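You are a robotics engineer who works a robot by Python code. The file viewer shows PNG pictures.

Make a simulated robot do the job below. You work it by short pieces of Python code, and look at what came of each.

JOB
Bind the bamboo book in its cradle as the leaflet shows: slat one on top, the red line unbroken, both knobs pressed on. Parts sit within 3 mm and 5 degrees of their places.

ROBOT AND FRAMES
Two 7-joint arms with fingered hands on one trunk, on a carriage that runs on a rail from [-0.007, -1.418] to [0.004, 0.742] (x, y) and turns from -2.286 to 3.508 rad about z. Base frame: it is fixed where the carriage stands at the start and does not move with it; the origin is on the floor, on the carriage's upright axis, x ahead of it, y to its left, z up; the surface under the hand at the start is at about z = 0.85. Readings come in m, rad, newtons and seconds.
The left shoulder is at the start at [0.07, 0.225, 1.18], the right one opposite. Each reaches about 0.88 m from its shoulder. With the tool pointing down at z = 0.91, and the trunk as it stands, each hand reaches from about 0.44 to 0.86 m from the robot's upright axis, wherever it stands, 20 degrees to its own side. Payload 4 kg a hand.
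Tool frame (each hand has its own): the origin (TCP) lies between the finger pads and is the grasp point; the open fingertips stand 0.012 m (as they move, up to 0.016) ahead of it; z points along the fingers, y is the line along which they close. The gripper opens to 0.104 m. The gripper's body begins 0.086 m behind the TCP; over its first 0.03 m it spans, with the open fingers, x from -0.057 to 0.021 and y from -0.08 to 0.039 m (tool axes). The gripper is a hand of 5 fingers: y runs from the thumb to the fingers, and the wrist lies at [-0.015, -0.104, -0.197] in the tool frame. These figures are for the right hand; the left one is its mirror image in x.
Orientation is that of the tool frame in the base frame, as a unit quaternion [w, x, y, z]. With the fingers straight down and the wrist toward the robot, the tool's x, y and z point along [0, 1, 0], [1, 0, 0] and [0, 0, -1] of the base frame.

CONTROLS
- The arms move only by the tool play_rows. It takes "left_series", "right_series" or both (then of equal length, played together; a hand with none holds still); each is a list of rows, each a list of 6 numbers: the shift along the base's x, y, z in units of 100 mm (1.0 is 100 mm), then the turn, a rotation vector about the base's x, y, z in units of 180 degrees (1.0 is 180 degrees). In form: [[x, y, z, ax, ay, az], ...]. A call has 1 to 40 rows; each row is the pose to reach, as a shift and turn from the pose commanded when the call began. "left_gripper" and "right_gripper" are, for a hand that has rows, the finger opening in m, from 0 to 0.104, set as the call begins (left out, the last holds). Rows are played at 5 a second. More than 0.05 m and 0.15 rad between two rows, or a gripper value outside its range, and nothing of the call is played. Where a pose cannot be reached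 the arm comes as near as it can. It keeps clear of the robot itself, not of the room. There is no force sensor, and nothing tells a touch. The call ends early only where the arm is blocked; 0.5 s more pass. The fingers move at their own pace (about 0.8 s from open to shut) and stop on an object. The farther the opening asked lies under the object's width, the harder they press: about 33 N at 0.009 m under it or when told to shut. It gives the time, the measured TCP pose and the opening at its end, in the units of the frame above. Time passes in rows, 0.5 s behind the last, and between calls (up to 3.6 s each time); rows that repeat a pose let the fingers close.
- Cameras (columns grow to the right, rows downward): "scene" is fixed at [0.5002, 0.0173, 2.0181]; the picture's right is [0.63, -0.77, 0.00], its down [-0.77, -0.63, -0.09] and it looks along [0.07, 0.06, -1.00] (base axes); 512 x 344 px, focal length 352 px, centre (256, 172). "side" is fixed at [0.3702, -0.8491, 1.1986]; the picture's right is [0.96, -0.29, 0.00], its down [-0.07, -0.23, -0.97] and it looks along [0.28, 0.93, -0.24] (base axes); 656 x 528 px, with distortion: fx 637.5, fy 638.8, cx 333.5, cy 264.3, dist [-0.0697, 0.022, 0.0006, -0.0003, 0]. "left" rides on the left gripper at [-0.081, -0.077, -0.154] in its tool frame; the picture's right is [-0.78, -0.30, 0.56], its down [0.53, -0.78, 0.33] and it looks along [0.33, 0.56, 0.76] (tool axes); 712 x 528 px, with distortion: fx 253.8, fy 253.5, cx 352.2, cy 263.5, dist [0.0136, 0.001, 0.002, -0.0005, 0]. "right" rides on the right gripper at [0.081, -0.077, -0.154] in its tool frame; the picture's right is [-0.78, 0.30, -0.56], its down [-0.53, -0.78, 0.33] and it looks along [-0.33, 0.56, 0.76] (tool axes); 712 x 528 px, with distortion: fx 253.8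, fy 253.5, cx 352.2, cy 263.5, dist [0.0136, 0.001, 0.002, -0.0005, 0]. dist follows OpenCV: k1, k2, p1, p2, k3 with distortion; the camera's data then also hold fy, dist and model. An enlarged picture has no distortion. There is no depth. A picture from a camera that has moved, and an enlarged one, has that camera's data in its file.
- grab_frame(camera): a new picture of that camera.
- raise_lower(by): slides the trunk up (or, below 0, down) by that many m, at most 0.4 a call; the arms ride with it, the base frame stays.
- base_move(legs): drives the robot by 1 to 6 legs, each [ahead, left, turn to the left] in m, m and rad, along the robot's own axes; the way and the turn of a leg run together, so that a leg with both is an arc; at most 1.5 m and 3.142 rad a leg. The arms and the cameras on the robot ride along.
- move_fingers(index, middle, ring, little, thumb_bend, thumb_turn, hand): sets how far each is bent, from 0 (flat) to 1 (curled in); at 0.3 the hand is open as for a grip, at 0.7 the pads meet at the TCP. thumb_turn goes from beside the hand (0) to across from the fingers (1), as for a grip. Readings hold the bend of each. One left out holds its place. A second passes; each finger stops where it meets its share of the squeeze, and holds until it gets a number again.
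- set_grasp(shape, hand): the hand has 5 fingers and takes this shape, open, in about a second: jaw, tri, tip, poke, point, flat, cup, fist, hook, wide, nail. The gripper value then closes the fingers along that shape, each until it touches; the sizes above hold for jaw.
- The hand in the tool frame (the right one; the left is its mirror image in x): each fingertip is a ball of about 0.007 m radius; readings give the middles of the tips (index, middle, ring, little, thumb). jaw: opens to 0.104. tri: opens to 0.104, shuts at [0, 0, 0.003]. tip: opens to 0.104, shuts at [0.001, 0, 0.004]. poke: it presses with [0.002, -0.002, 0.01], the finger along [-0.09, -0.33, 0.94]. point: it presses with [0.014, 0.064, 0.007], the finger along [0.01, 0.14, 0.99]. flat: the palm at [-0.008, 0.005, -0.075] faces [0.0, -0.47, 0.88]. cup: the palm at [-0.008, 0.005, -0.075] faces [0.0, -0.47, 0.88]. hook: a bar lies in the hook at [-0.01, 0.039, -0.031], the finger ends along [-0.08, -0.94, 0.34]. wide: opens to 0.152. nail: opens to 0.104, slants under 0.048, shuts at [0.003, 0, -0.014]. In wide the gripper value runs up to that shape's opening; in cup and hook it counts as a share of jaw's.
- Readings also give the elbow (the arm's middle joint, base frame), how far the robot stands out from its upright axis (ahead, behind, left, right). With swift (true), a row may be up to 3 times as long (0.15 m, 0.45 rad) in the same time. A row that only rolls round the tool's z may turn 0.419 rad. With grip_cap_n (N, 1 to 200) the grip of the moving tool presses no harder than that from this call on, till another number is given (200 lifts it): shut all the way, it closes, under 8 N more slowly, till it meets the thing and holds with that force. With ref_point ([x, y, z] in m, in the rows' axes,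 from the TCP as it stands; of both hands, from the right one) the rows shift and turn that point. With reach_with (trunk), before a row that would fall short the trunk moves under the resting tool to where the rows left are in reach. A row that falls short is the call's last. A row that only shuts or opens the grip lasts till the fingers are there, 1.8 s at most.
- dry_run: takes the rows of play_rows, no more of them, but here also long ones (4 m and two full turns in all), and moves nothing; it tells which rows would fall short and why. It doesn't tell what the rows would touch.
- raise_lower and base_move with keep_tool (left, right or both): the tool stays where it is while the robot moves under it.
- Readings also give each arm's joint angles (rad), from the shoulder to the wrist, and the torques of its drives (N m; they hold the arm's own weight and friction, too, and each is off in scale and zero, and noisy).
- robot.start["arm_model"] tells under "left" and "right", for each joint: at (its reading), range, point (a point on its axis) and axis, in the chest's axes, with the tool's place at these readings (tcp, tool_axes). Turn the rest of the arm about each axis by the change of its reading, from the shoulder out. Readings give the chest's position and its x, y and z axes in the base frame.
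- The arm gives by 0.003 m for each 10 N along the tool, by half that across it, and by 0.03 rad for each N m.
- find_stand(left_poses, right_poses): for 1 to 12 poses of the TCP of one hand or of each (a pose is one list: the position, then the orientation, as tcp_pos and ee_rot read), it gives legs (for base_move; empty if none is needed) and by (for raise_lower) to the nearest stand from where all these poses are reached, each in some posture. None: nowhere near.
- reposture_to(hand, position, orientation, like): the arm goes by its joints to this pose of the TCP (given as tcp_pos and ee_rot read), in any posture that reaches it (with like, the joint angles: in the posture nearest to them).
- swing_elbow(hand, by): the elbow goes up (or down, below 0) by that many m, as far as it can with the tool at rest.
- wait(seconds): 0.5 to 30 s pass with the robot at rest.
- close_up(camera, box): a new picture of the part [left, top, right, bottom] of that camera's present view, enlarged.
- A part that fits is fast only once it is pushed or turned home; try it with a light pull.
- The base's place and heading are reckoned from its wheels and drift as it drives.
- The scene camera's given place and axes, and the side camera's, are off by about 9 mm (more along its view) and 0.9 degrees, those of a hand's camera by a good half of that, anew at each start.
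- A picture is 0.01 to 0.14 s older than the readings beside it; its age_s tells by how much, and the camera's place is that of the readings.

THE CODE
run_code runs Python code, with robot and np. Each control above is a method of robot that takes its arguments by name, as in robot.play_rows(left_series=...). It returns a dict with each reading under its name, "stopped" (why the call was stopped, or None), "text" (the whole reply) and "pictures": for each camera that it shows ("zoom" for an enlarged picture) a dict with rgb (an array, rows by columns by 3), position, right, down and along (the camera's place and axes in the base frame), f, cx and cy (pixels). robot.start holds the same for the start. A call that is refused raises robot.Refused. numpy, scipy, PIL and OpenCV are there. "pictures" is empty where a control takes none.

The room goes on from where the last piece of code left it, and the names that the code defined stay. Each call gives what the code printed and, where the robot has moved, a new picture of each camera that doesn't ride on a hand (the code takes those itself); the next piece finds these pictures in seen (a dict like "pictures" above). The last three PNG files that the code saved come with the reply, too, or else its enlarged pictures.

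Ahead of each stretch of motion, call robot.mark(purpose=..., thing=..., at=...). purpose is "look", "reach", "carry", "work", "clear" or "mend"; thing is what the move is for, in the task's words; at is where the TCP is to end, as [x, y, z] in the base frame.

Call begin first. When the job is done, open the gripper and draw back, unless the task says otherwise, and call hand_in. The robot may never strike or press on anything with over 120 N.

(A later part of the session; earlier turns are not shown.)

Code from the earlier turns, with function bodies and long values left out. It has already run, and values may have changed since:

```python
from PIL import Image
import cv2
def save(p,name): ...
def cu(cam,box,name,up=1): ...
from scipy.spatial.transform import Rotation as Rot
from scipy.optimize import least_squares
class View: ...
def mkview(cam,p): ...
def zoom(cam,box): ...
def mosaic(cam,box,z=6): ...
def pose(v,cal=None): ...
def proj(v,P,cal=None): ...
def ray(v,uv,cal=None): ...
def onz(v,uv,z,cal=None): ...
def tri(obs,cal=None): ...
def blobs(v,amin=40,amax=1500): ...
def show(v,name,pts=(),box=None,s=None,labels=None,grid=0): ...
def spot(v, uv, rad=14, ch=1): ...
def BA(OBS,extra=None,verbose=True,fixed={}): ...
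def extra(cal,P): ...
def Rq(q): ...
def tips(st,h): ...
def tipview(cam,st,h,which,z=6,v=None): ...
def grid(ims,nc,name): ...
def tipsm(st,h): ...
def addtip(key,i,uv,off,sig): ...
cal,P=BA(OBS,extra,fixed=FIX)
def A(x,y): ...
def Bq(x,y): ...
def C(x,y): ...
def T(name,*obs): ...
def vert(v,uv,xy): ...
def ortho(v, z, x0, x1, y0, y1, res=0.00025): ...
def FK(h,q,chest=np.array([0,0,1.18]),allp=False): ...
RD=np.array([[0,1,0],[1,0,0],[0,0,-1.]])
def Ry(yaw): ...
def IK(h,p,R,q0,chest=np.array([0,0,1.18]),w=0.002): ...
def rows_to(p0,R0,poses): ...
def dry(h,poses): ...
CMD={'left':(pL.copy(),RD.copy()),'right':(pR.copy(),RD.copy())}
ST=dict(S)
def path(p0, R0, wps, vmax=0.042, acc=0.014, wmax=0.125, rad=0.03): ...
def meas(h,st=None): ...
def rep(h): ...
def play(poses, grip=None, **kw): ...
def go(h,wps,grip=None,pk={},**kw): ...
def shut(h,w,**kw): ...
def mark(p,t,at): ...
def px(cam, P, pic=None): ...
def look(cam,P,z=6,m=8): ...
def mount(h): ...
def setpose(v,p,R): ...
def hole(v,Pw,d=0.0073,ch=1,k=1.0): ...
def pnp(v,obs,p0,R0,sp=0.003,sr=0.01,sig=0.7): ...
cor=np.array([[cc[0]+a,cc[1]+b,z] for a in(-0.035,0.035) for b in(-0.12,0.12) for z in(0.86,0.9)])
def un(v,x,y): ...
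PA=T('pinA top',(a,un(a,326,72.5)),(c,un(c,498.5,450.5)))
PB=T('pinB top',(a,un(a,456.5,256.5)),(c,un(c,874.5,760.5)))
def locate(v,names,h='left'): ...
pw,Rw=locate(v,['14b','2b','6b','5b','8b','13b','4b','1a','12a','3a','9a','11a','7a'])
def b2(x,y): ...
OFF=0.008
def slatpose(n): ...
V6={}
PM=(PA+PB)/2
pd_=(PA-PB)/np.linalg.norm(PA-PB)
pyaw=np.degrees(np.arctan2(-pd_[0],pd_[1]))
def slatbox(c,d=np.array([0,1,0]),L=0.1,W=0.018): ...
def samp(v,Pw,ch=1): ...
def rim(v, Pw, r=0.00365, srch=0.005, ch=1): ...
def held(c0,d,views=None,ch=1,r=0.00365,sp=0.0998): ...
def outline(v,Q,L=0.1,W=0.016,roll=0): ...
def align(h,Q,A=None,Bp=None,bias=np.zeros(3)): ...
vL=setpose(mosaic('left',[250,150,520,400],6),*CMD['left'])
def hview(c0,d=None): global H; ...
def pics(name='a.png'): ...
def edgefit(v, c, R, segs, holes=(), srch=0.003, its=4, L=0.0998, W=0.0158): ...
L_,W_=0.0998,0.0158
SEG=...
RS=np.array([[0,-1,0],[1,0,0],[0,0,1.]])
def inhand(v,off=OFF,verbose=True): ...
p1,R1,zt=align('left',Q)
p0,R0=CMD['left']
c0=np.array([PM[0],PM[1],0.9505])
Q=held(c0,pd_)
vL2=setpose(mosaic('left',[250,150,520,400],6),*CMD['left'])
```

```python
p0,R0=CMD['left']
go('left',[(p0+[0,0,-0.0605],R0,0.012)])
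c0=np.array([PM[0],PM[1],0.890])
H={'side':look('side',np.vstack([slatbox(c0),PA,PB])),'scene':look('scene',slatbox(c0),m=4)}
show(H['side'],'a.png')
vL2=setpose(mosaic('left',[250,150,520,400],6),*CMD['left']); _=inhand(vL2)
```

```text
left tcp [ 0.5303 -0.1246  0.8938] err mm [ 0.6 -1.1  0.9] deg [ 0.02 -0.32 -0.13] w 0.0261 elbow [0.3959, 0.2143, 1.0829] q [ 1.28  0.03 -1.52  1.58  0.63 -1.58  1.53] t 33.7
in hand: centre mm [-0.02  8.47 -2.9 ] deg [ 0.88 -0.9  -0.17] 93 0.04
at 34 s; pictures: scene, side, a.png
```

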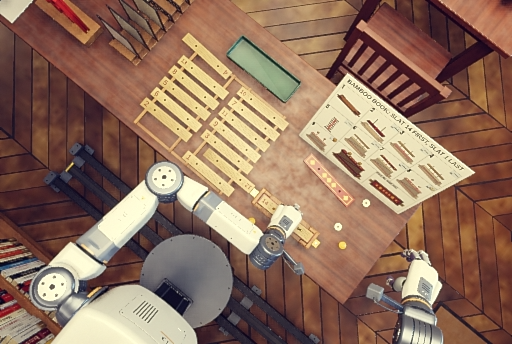

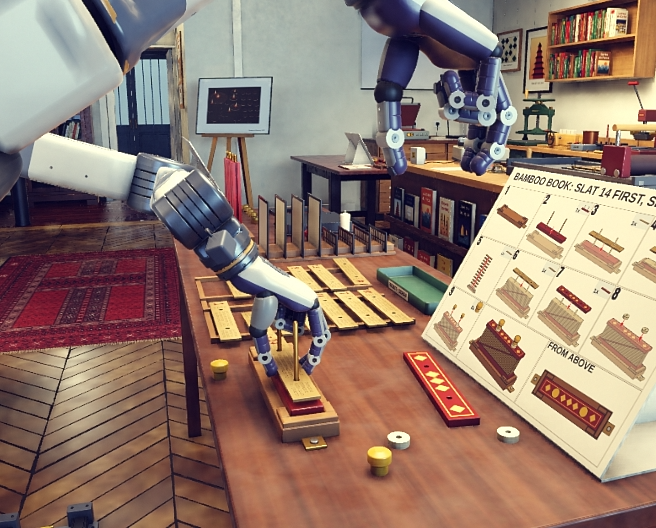

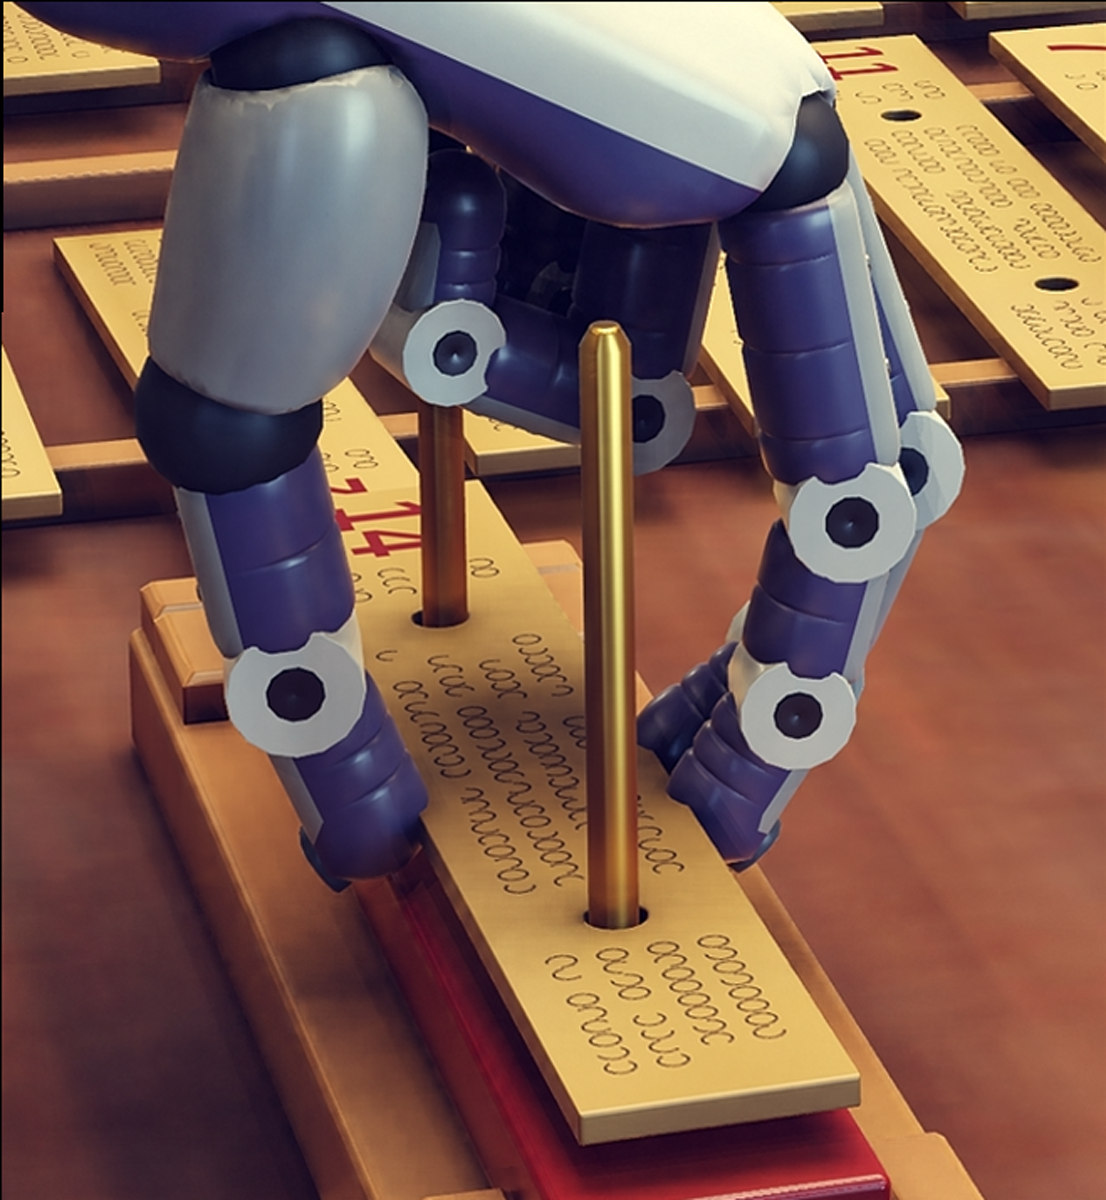

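```python
left_on=[n for n in range(1,14)]
def release_to(n,name,tgt,R,grip=0.036,via=None):
    p0,R0=CMD['left']
    mark('clear',name,[p0[0],p0[1],1.0])
    up=np.array([p0[0],p0[1],1.025])
    wps=[(up,R0,0.035,0.035)]+(via or [(np.array([tgt[0],tgt[1]-0.03,0.99]),R,None,0.07)])+[(tgt,R,0.025)]
    ps=path(p0,R0,wps); 
    return [CMD['left']]+ps
def tonext(prev,n,dx=0.0,dz=0.03):
    c,d,yw=slatpose(n); R=Ry(yw); g=c-d*OFF; g[2]=0.8655
    tgt=g+R[:,1]*dx+[0,0,dz]
    ps=release_to(n,f'slat {prev}',tgt,R)
    mark('reach',f'slat {n}, after letting go of slat {prev}',g)
    play({'left':ps},{'left':0.036})
def survey(n,names):
    global pw,Rw,VL
    VL=setpose(mosaic('left',[250,90,600,400],4),*CMD['left'])
    pw,Rw=locate(VL,names)
    return pw-CMD['left'][0]
tonext(14,13,0.003)
pp=np.array([[0.528,y,z] for y in(-0.064,-0.164) for z in (0.88,0.965)])
V4={'side':look('side',np.vstack([cor,pp])),'scene':look('scene',cor)}
grid([show(V4[k],None,s=650/V4[k].img.shape[1]) for k in('side','scene')],2,'a.png')
dW=survey(13,['13b','8b','4b','10a','7a','11a','4a'])
names=[n for n in P if n[0].isdigit()]
show(VL,'b.png',proj(VL,np.array([P[n] for n in names])),labels=names)
```

```text
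left tcp [0.7238 0.383  0.8943] err mm [ 0.1 -0.5 -1.2] deg [-0.25 -0.24  0.12] w 0.0342 elbow [0.3013, 0.4606, 1.1] q [ 1.2   0.81 -1.18  1.1   1.13 -0.93  0.29] t 39.4
pnp n 5 dpos mm [-0.77 -2.98  3.26] deg [ 1.08 -0.49  0.3 ] res px [ 2.   0.4  6.1  0.5 13.6]
at 39 s; pictures: scene, side, a.png, b.png
```

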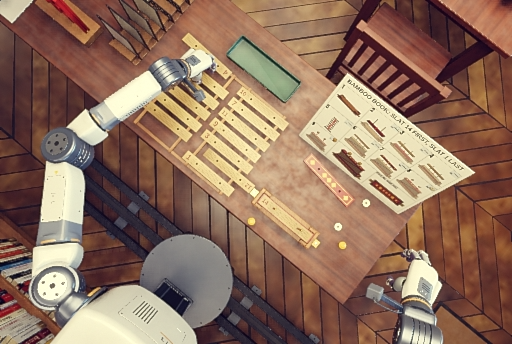

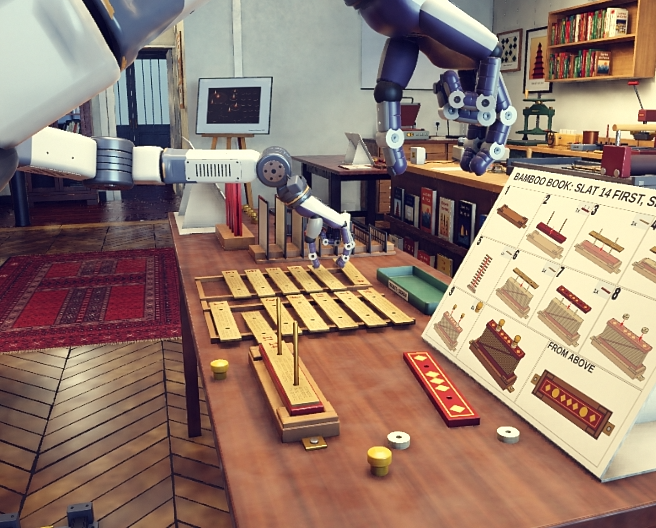

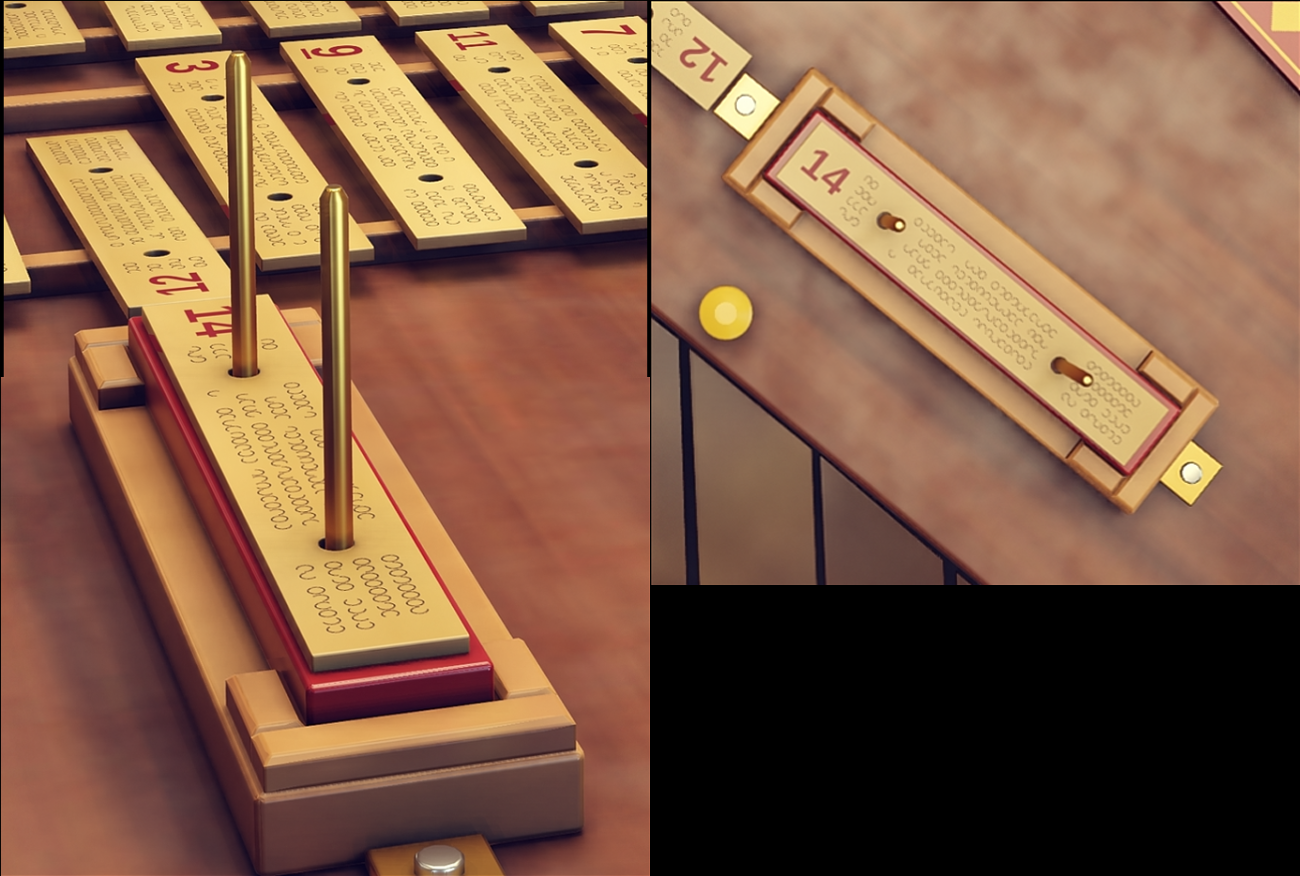

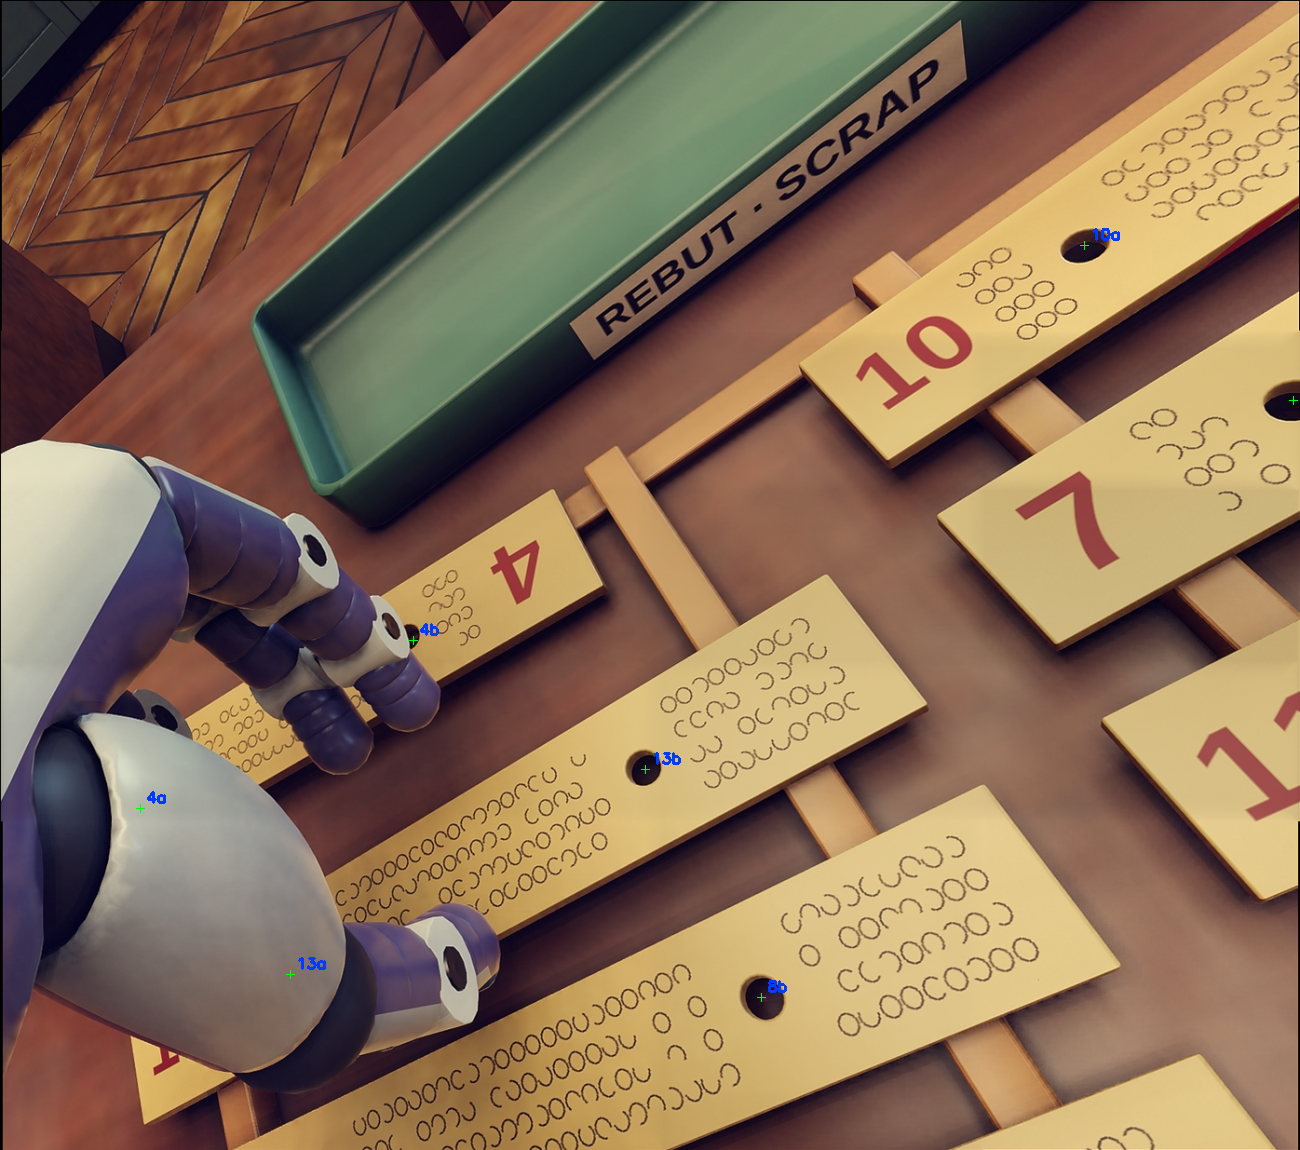

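```python
import inspect
def slatR(d):
    e=np.cross([0,0,1],d); e/=np.linalg.norm(e); return np.stack([d,e,np.cross(d,e)],1)
def seeslat(n,v):
    c,d,yw=slatpose(n); setpose(v,*CMD['left'])
    c2,R2,m,e=edgefit(v,c,slatR(d),SEG,[(-0.0499,0,0)])
    o,_=pose(v); print('raw dz mm',((c2-c)[2]*1000).round(2),'tilt',np.degrees(Rot.from_matrix(R2@slatR(d).T).as_rotvec()).round(2),m,round(e,2))
    k=c2[2]-c[2]; c3=c2-(c2-o)/(c2-o)[2]*k*0.7
    print('slat seen at',c3,'vs map mm',((c3-c)*1000).round(2))
    return c3,np.degrees(np.arctan2(-R2[0,0],R2[1,0]))
c13,y13=seeslat(13,VL); print(y13,slatpose(13)[2])
pw,Rw=locate(VL,['13b','8b','10a'])
def pintop(vs,vc,P0):
    # side: shaft's middle line; scene: bright tip
    uv=proj(vc,P0); x,y=int(round(uv[0])),int(round(uv[1])); g=vc.img[y-5:y+6,x-5:x+6].astype(float); b=g[...,1]
    b=cv2.resize(b,None,fx=4,fy=4,interpolation=cv2.INTER_CUBIC); m=(b>0.5*(b.max()+b.min())).astype(np.uint8)
    n,lab,st,cen=cv2.connectedComponentsWithStats(m); L=lab[20:24,20:24].max() or 1+np.argmin(np.hypot(*(cen[1:]-21.5).T)); q=(cen[L]+.5)/4-.5+[x-5,y-5]
    return onz(vc,q,P0[2]),st[L,4]/16
for P0 in (PA,PB): print(pintop(V4['side'],V4['scene'],P0),P0)
grid([show(V4[k],None,proj(V4[k],np.array([PA,PB])),box=np.concatenate([proj(V4[k],p)-40,proj(V4[k],p)+40]),s=6) for k in('side','scene') for p in (PA,PB)],2,'a.png')
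```

```text
raw dz mm 0.16 tilt [ 0.43 -0.74  0.03] 99 0.01
slat seen at [0.7208 0.3937 0.8633] vs map mm [0.   2.14 0.05]
-0.9063738792539582 -0.9343731439323222
pnp n 3 dpos mm [-0.07 -1.96  0.18] deg [-0.23 -0.06  0.11] res px [0.1 0.1 0. ]
(array([ 0.5279, -0.0639,  0.9632]), np.float64(31.25)) [ 0.5277 -0.0639  0.9632]
(array([ 0.527 , -0.1636,  0.9632]), np.float64(32.125)) [ 0.5268 -0.1636  0.9632]
at 39 s; pictures: a.png
```

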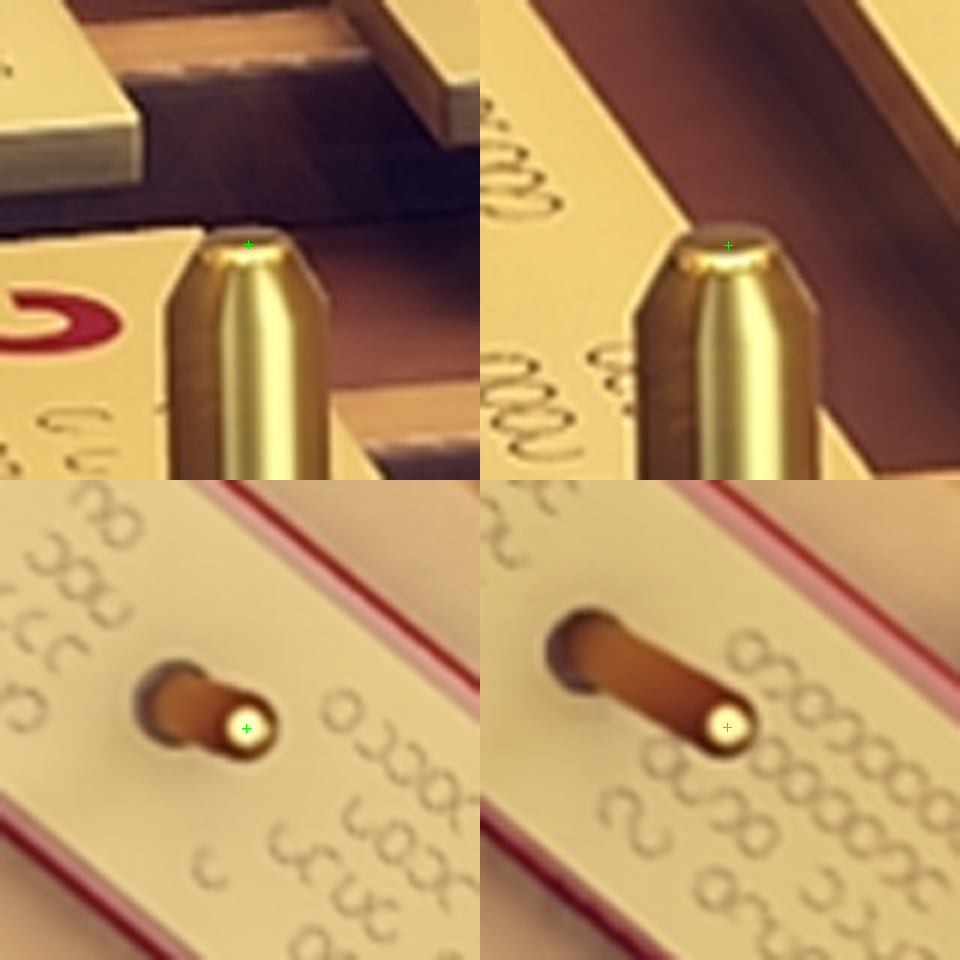

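```python
ZG=0.8655
def leftview(): return setpose(mosaic('left',[250,150,520,400],6),*CMD['left'])
def pick(n,c,yw,steps,zg=None):
    # steps: (shift across, height over the grip) in mm
    R=Ry(yw); d=R[:,0]; ex=R[:,1]; g=c-d*OFF; g[2]=c[2]+0.0022 if zg is None else zg
    mark('reach',f'slat {n}',g+ex*steps[-1][0]/1000)
    wps=[(g+ex*steps[0][0]/1000+[0,0,0.014],R,0.012,0.006)]+[(g+ex*a/1000+[0,0,h/1000],R,0.004 if i==0 else 0.0028,0.001) for i,(a,h) in enumerate(steps)]
    go('left',wps)
    v=leftview(); inhand(v); return v
def grab():
    shut('left',0.0,grip_cap_n=10); global IH,VG
    VG=leftview(); IH=inhand(VG)
HERR=np.array([-0.0021,0.0008,0.0003]); HYAW=-0.1
def hoverpose(IH,gap=0.004):
    c,R=IH; iy=np.degrees(np.arctan2(-R[0,0],R[1,0]))
    Rh=Ry(pyaw-iy-HYAW); top=np.array([PM[0],PM[1],PM[2]+0.004+gap])
    cc_=np.array([c[0],c[1],-0.0028])
    return top-Rh@RD.T@cc_-HERR,Rh,top
def carry(n,IH,gap=0.004):
    p0,R0=CMD['left']; hov,Rh,top=hoverpose(IH,gap)
    mark('carry',f'slat {n} onto the pins',[hov[0],hov[1],0.881+0.004*(15-n)+0.006])
    u=(hov-p0)*[1,1,0]; 
    go('left',[(p0+[0,0,0.03],R0,0.012,0.02),(np.array([p0[0]+u[0]*0.15,p0[1]+u[1]*0.15,1.005]),R0,None,0.08),(hov+[0,0,0.032],Rh,None,0.016),(hov,Rh,0.009)])
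    return check(top)
def check(top):
    global Q,IH2,VH
    hview(top); Q=held(top,pd_); VH=leftview(); IH2=inhand(VH); pics()
    c,R=IH2; p,Rc=CMD['left']; d=Q[0]-Q[1]
    print('hand err mm',((Q.mean(0)-(p+Rc@RD.T@c))*1000).round(2),'yaw',round(np.degrees(np.arctan2(-d[0],d[1])-np.arctan2(-(Rc@RD.T@R)[0,0],(Rc@RD.T@R)[1,0])),2))
    return Q
v=pick(13,c13,y13,[(3.3,4.2),(7,4.0),(6.3,0)])
show(v,'b.png')
grab()
Q=carry(13,IH)
```

```text
left tcp [0.7254 0.3861 0.8646] err mm [-1.6  0.5 -0.9] deg [-0.25 -0.24  0.1 ] w 0.0342 elbow [0.305, 0.4522, 1.0923] q [ 1.16  0.78 -1.18  1.05  1.12 -0.87  0.26] t 41.1
in hand: centre mm [-0.5   7.15 -1.94] deg [ 0.47 -0.53  0.97] 99 0.02
left tcp [0.7254 0.3864 0.8648] err mm [-1.6  0.8 -0.7] deg [-0.25 -0.24  0.1 ] w 0.0267 elbow [0.305, 0.4522, 1.0923] q [ 1.16  0.78 -1.18  1.05  1.12 -0.87  0.26] t 42.0
in hand: centre mm [ 0.13  6.99 -1.65] deg [0.25 0.02 0.55] 99 0.01
left tcp [ 0.5279 -0.1207  0.9739] err mm [-1.2  0.9  0.2] deg [-0.08 -0.24  0.19] w 0.0256 elbow [0.4046, 0.2103, 1.1221] q [ 1.39  0.02 -1.41  1.62  0.74 -1.7   1.46] t 46.9
holes [ 0.5253 -0.0646  0.972 ] [ 0.5264 -0.1643  0.9705] n 4 res 0.87 vs pins mm [-2.4  -0.72  8.79] [-0.34 -0.73  7.23]
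in hand: centre mm [-0.03  6.28 -1.5 ] deg [ 1.24 -0.24  1.48] 95 0.01
hand err mm [-3.3   0.78 -0.99] yaw 0.16
at 47 s; pictures: scene, side, b.png, a.png
```

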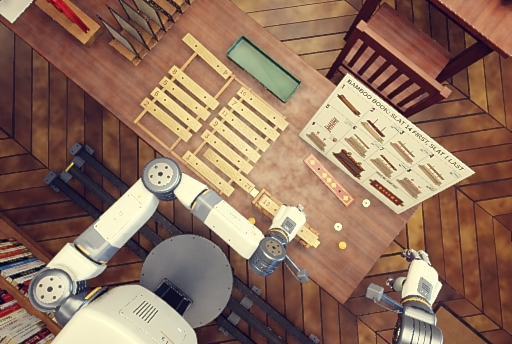

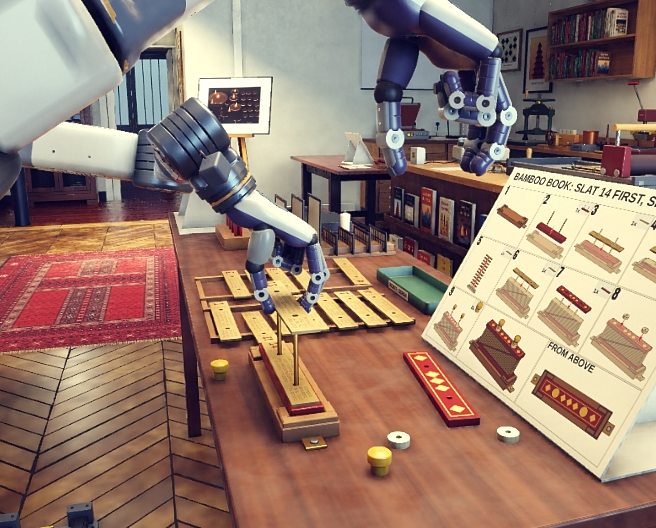

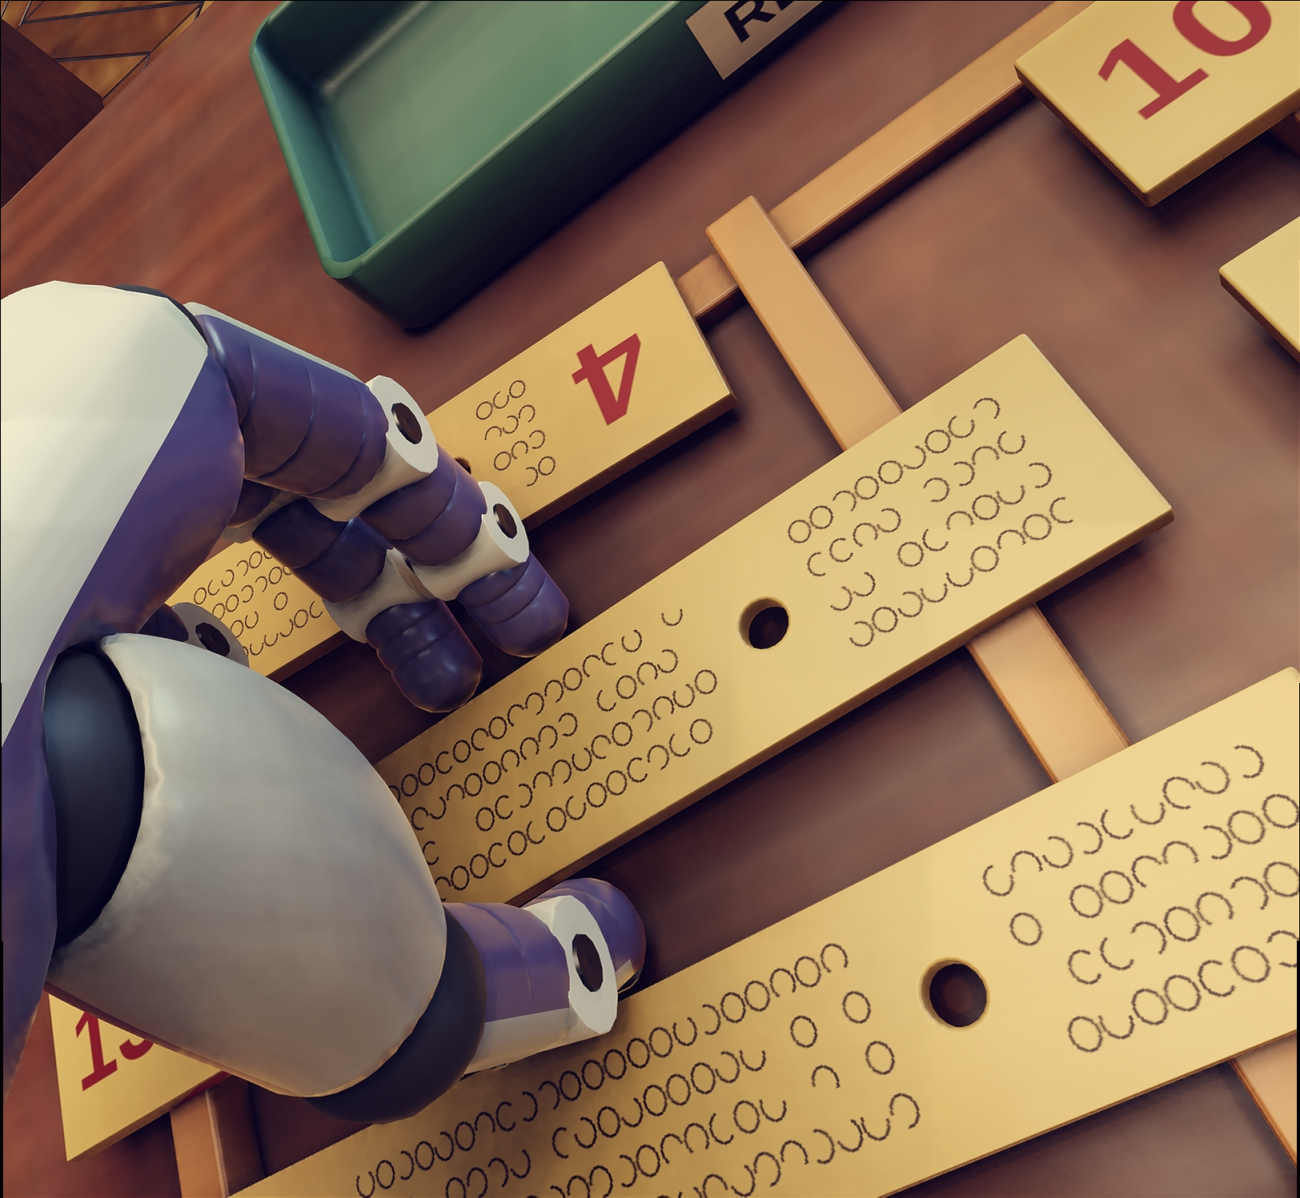

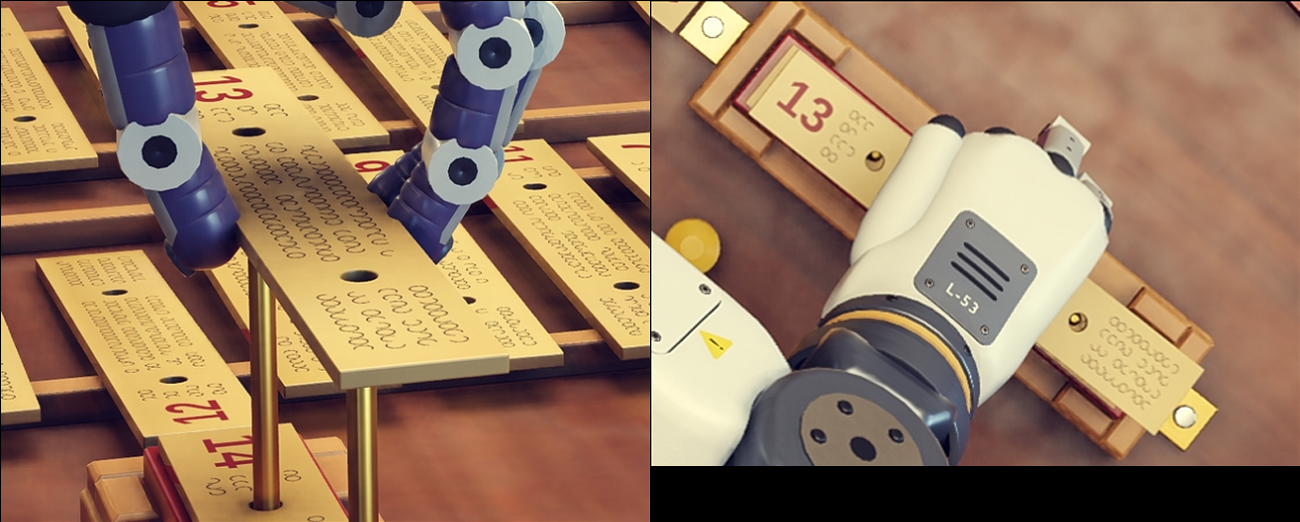

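```python
def fine(gap=0.002,bias=np.zeros(3)):
    p1,R1,zt=align('left',Q,bias=bias); zt2=PM[2]+0.004+gap
    go('left',[(p1+[0,0,min(0,zt2-zt)],R1,0.003)])
    return check(np.array([PM[0],PM[1],min(zt,zt2)]))
Q=fine()
```

```text
correct mm [1.37 0.72 0.  ] deg [-0.9   0.01 -1.19]
left tcp [ 0.5312 -0.1203  0.971 ] err mm [ 0.9  0.6 -0.8] deg [-0.15  0.09  0.24] w 0.0256 elbow [0.4045, 0.2212, 1.1214] q [ 1.38  0.04 -1.4   1.63  0.74 -1.67  1.45] t 47.6
holes [ 0.5283 -0.0633  0.9698] [ 0.5275 -0.1631  0.9695] n 4 res 2.46 vs pins mm [0.55 0.59 6.59] [0.7  0.54 6.3 ]
in hand: centre mm [-0.14  6.27 -1.24] deg [ 1.4  -0.2   1.56] 96 0.04
hand err mm [-2.55  1.41 -0.81] yaw 0.16
at 48 s; pictures: scene, side, a.png
```

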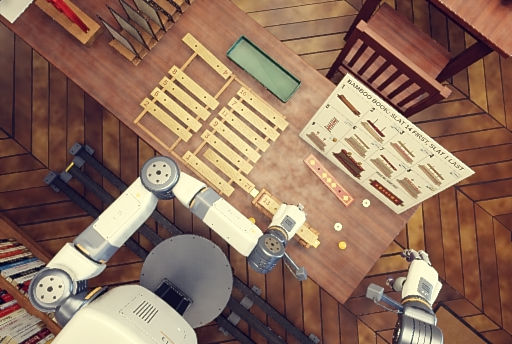

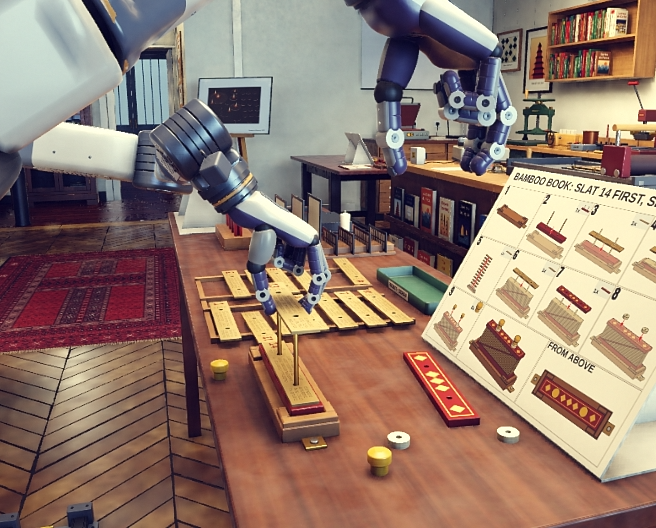

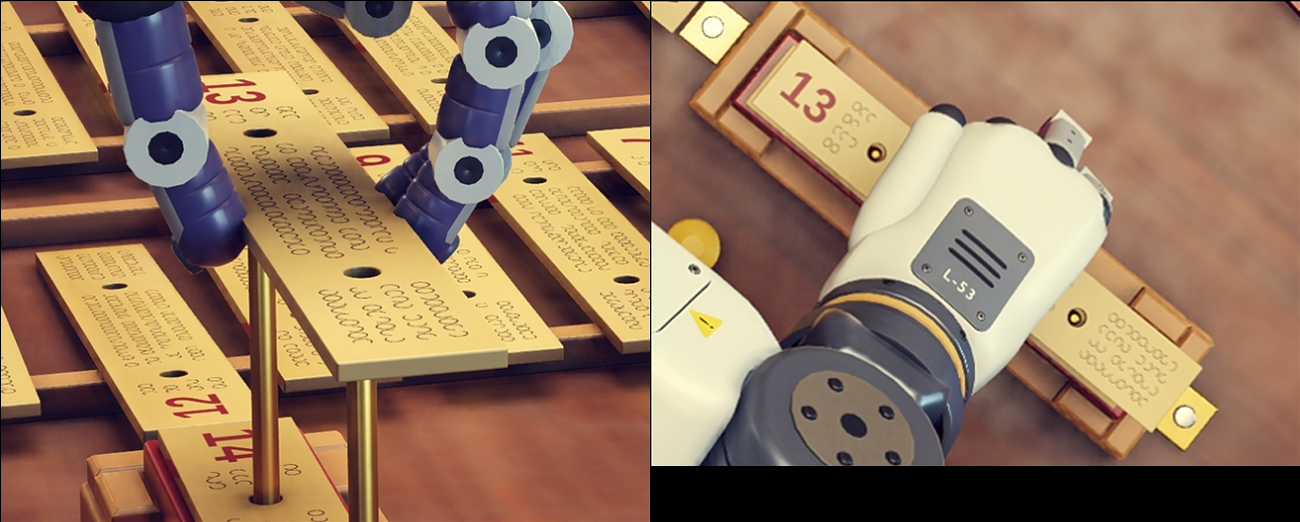

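```python
def thread(n,bias=np.zeros(3),gap=0.004):
    p0,R0=CMD['left']; zt=Q.mean(0)[2]; z1=PM[2]-0.005; pit=np.degrees(Rot.from_matrix(IH2[1]@RS.T).as_rotvec())[0]
    p0=p0+bias
    go('left',[(p0+[0,0,-0.002],R0,0.002,0.001),(p0+[0,0,z1-zt],R0,0.003)])
    Q1=check(np.array([PM[0],PM[1],z1])); pit2=np.degrees(Rot.from_matrix(IH2[1]@RS.T).as_rotvec())[0]
    if abs(pit2-pit)>2.5 or Q1[:,2].max()>PM[2]-0.001: print('NOT THROUGH'); return False
    z2=0.881+0.004*(15-n)+gap
    go('left',[(p0+[0,0,z2-zt],R0,0.012)])
    c0=np.array([PM[0],PM[1],z2]); v=look('side',np.vstack([slatbox(c0),PA,PB])); show(v,'b.png',s=0.9); inhand(leftview())
    return True
ok=thread(13)
```

```text
left tcp [ 0.5294 -0.1208  0.9606] err mm [-0.9  0.1  0.2] deg [-0.15 -0.08  0.08] w 0.0257 elbow [0.4047, 0.2194, 1.1116] q [ 1.36  0.04 -1.42  1.63  0.72 -1.66  1.45] t 48.9
holes [ 0.5282 -0.0637  0.9596] [ 0.5269 -0.1635  0.9597] n 4 res 1.47 vs pins mm [ 0.43  0.19 -3.65] [ 0.14  0.15 -3.58]
in hand: centre mm [-0.02  6.71 -1.4 ] deg [ 1.15 -0.07  1.31] 94 0.01
hand err mm [-3.03  0.58  0.74] yaw 0.16
left tcp [ 0.5291 -0.1216  0.8965] err mm [-1.2 -0.7  1.3] deg [-0.15 -0.08  0.08] w 0.0256 elbow [0.3932, 0.2185, 1.081] q [ 1.27  0.04 -1.51  1.6   0.63 -1.56  1.49] t 50.7
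in hand: centre mm [ 0.06  6.75 -1.33] deg [1.21 0.07 0.42] 96 0.03
at 51 s; pictures: scene, side, a.png, b.png
```

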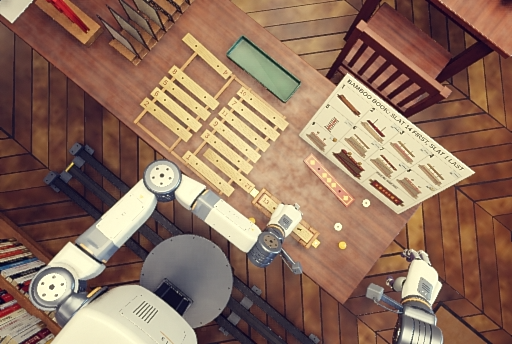

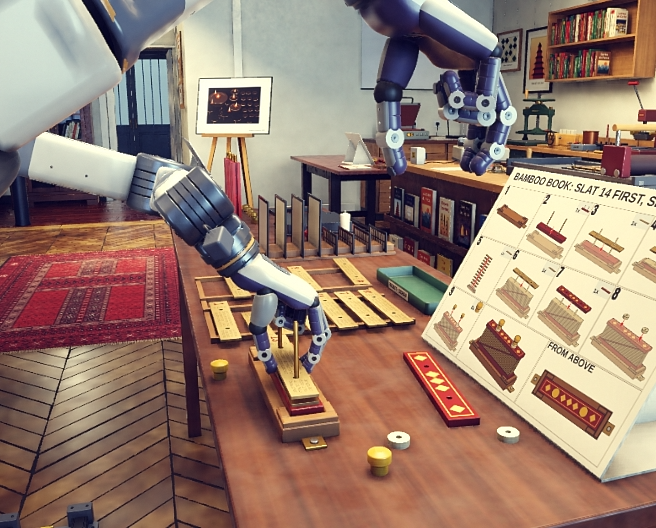

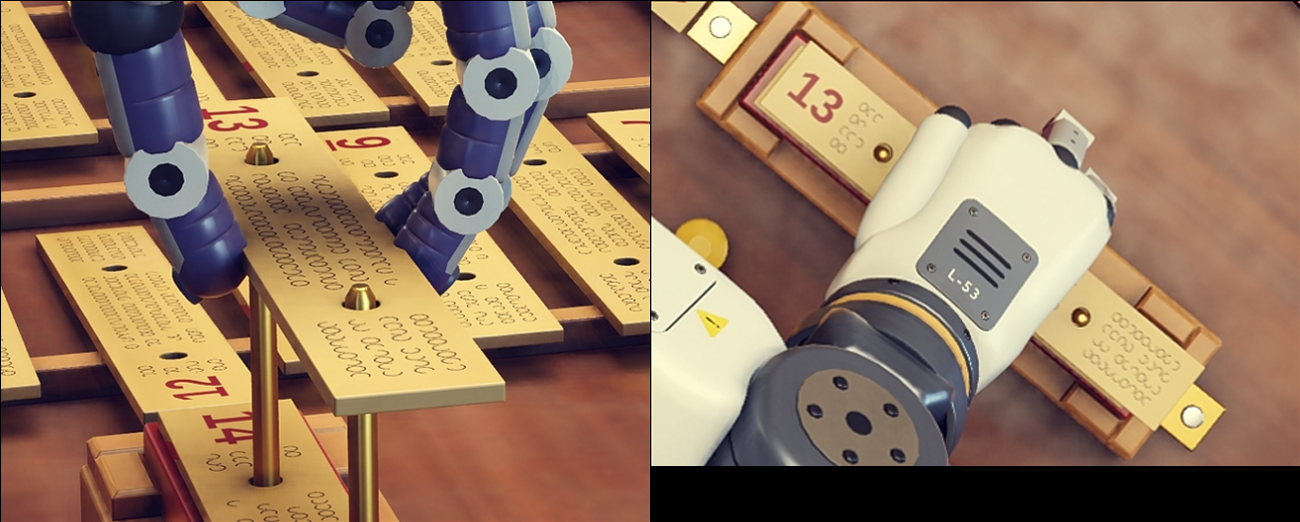

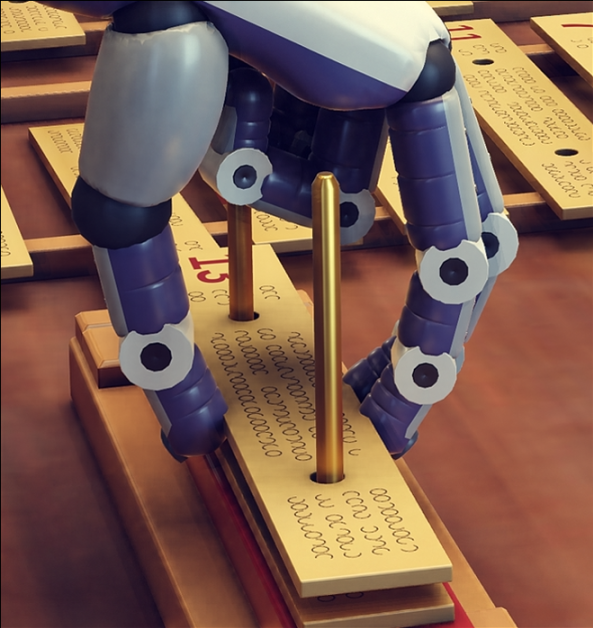

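```python
def toolR(d):
    d=d/np.linalg.norm(d); z=np.array([0,0,-1.]); z=z-d*(z@d); z/=np.linalg.norm(z); return np.stack([d,np.cross(z,d),z],1)
d12=P['12b']-P['12a']; d12/=np.linalg.norm(d12); c12=(P['12a']+P['12b'])/2; R12=toolR(d12)
g12=c12+d12*0.077-R12[:,2]*0.0022; print(g12,R12)
def dry2(h,poses):
    try:
        r=robot.dry_run(**{h+'_series':[[float(c) for c in x] for x in rows_to(*CMD[h],poses)]}); print(r['text'][:900])
    except robot.Refused as e: print('refused',e)
p0,R0=CMD['left']
out=[(np.array([p0[0],p0[1],1.01]),R0),(np.array([0.53,-0.06,1.02]),Ry(-60)),(np.array([0.532,0.02,1.01]),Ry(-120)),(g12+[0,0,0.10],R12),(g12,R12)]
back=[(g12+[0,0,0.10],R12),(np.array([0.53,0.04,1.02]),Ry(-120)),(np.array([0.53,0.0,1.02]),Ry(-60)),(np.array([0.53,-0.038,1.01]),Ry(-1)),(np.array([0.53,-0.038,0.9]),Ry(-1))]
dry2('left',out); dry2('left',out+back)
q=np.array(ST['left_joint angles'])
for p,R in path(p0,R0,out+back)[::3]:
    q,e=IK('left',p,R,q); print(p.round(3),q.round(2),round(e,4),FK('left',q,allp=True)[2][3].round(2))
```

```text
[0.5322 0.0512 0.8698] [[-0.0133 -0.9999 -0.0011]
 [-0.9967  0.0134 -0.0805]
 [ 0.0805  0.     -0.9968]]
every row is in reach
left fingertips at the last pose, as now bent (base frame): [[0.512, 0.061, 0.865], [0.511, 0.042, 0.866], [0.536, 0.032, 0.937], [0.536, 0.02, 0.943], [0.554, 0.051, 0.867]]
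every row is in reach
left fingertips at the last pose, as now bent (base frame): [[0.549, -0.048, 0.896], [0.549, -0.029, 0.896], [0.525, -0.013, 0.966], [0.525, -0.001, 0.971], [0.507, -0.037, 0.897]]
[ 0.53  -0.121  0.905] [ 1.28  0.04 -1.49  1.6   0.64 -1.57  1.48] 0.0 [0.4  0.22 1.09]
[ 0.53  -0.116  1.004] [ 1.43  0.04 -1.36  1.65  0.79 -1.7   1.41] 0.0 [0.41 0.22 1.14]
[ 0.53  -0.098  1.014] [ 1.42  0.19 -1.31  1.74  0.9  -1.49  1.05] 0.0 [0.4  0.27 1.13]
[ 0.53  -0.075  1.017] [ 1.39  0.31 -1.25  1.75  1.09 -1.31  0.6 ] 0.0 [0.4  0.31 1.13]
[ 0.53  -0.05   1.018] [ 1.34  0.38 -1.17  1.69  1.34 -1.26  0.07] 0.0 [0.39 0.33 1.11]
[ 0.531 -0.022  1.015] [ 1.3   0.39 -1.09  1.57  1.59 -1.35 -0.45] 0.0 [0.38 0.34 1.1 ]
[0.532 0.006 1.011] [ 1.29  0.36 -1.05  1.42  1.76 -1.55 -0.9 ] 0.0 [0.38 0.33 1.1 ]
[0.532 0.025 1.002] [ 1.31  0.3  -1.05  1.27  1.84 -1.75 -1.29] 0.0 [0.39 0.31 1.1 ]
[0.532 0.037 0.989] [ 1.33  0.24 -1.09  1.14  1.85 -1.93 -1.67] 0.0 [0.4  0.29 1.11]
[0.532 0.047 0.973] [ 1.44  0.21 -1.36  1.05  1.97 -1.98 -2.08] 0.0 [0.4  0.28 1.14]
[0.532 0.051 0.888] [ 1.34  0.18 -1.44  0.99  1.86 -1.92 -2.3 ] 0.0 [0.4  0.27 1.11]
[0.532 0.05  0.975] [ 1.45  0.22 -1.36  1.06  1.98 -1.97 -2.06] 0.0 [0.4  0.28 1.14]
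[0.531 0.046 0.994] [ 1.45  0.31 -1.32  1.16  2.05 -1.81 -1.7 ] 0.0 [0.4  0.31 1.15]
[0.53  0.041 1.011] [ 1.46  0.4  -1.3   1.3   2.05 -1.61 -1.33] 0.0 [0.39 0.34 1.15]
[0.53  0.032 1.02 ] [ 1.47  0.49 -1.3   1.46  1.97 -1.39 -0.94] 0.0 [0.38 0.37 1.15]
[0.53  0.018 1.02 ] [ 1.48  0.55 -1.33  1.63  1.8  -1.19 -0.5 ] 0.0 [0.37 0.39 1.16]
[0.53  0.004 1.02 ] [ 1.5   0.57 -1.37  1.77  1.52 -1.09  0.05] 0.0 [0.37 0.39 1.16]
[ 0.53  -0.01   1.017] [ 1.51  0.52 -1.4   1.87  1.21 -1.18  0.6 ] 0.0 [0.37 0.38 1.17]
[ 0.53  -0.024  1.014] [ 1.52  0.42 -1.42  1.89  1.01 -1.39  1.08] 0.0 [0.39 0.34 1.17]
[ 0.53  -0.035  1.004] [ 1.53  0.28 -1.46  1.84  0.91 -1.63  1.47] 0.0 [0.4  0.3  1.17]
[ 0.53  -0.038  0.908] [ 1.38  0.27 -1.59  1.81  0.73 -1.52  1.55] 0.0 [0.4  0.3  1.12]
at 51 s; pictures: scene, side
```

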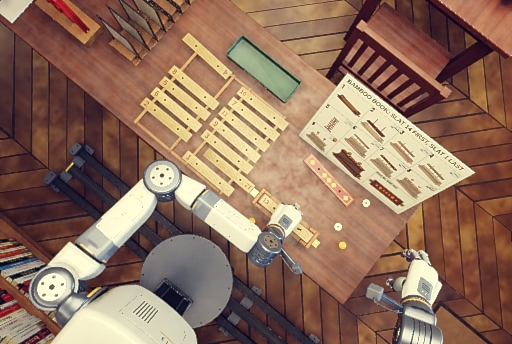

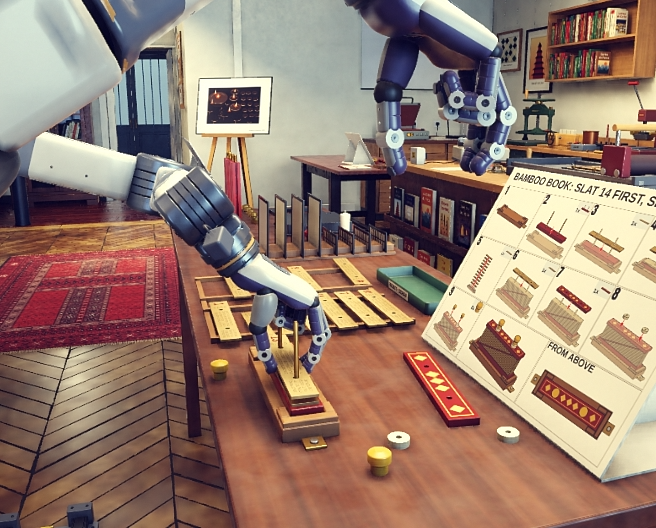

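```python
p0,R0=CMD['left']; h12=g12+[0.001,0,0.032]
wps=[(np.array([p0[0],p0[1],1.012]),R0,0.035,0.02),(np.array([0.53,-0.06,1.02]),Ry(-60),None,0.05),(np.array([0.532,0.015,1.005]),Ry(-120),None,0.05),(h12+[0,0,0.055],R12,None,0.04),(h12,R12,0.02)]
ps=[CMD['left']]+path(p0,R0,wps,wmax=0.135); print(len(ps))
mark('reach','slat 12, after letting go of slat 13',g12)
play({'left':ps},{'left':0.042})
V4={'side':look('side',np.vstack([cor,pp,g12+[0,0,0.06]])),'scene':look('scene',cor)}
grid([show(V4[k],None,s=650/V4[k].img.shape[1]) for k in('side','scene')],2,'a.png')
VL=setpose(mosaic('left',[280,60,680,420],4),*CMD['left'])
names=[n for n in P if n[0].isdigit()]
show(VL,'b.png',proj(VL,np.array([P[n] for n in names])),labels=names)
```

```text
32
left tcp [0.5327 0.052  0.9025] err mm [-0.5  0.8  0.7] deg [-0.    0.05 -0.13] w 0.0391 elbow [0.4067, 0.2674, 1.1387] q [ 1.45  0.19 -1.62  1.    2.03 -1.85 -2.32] t 58.3
at 58 s; pictures: scene, side, a.png, b.png
```

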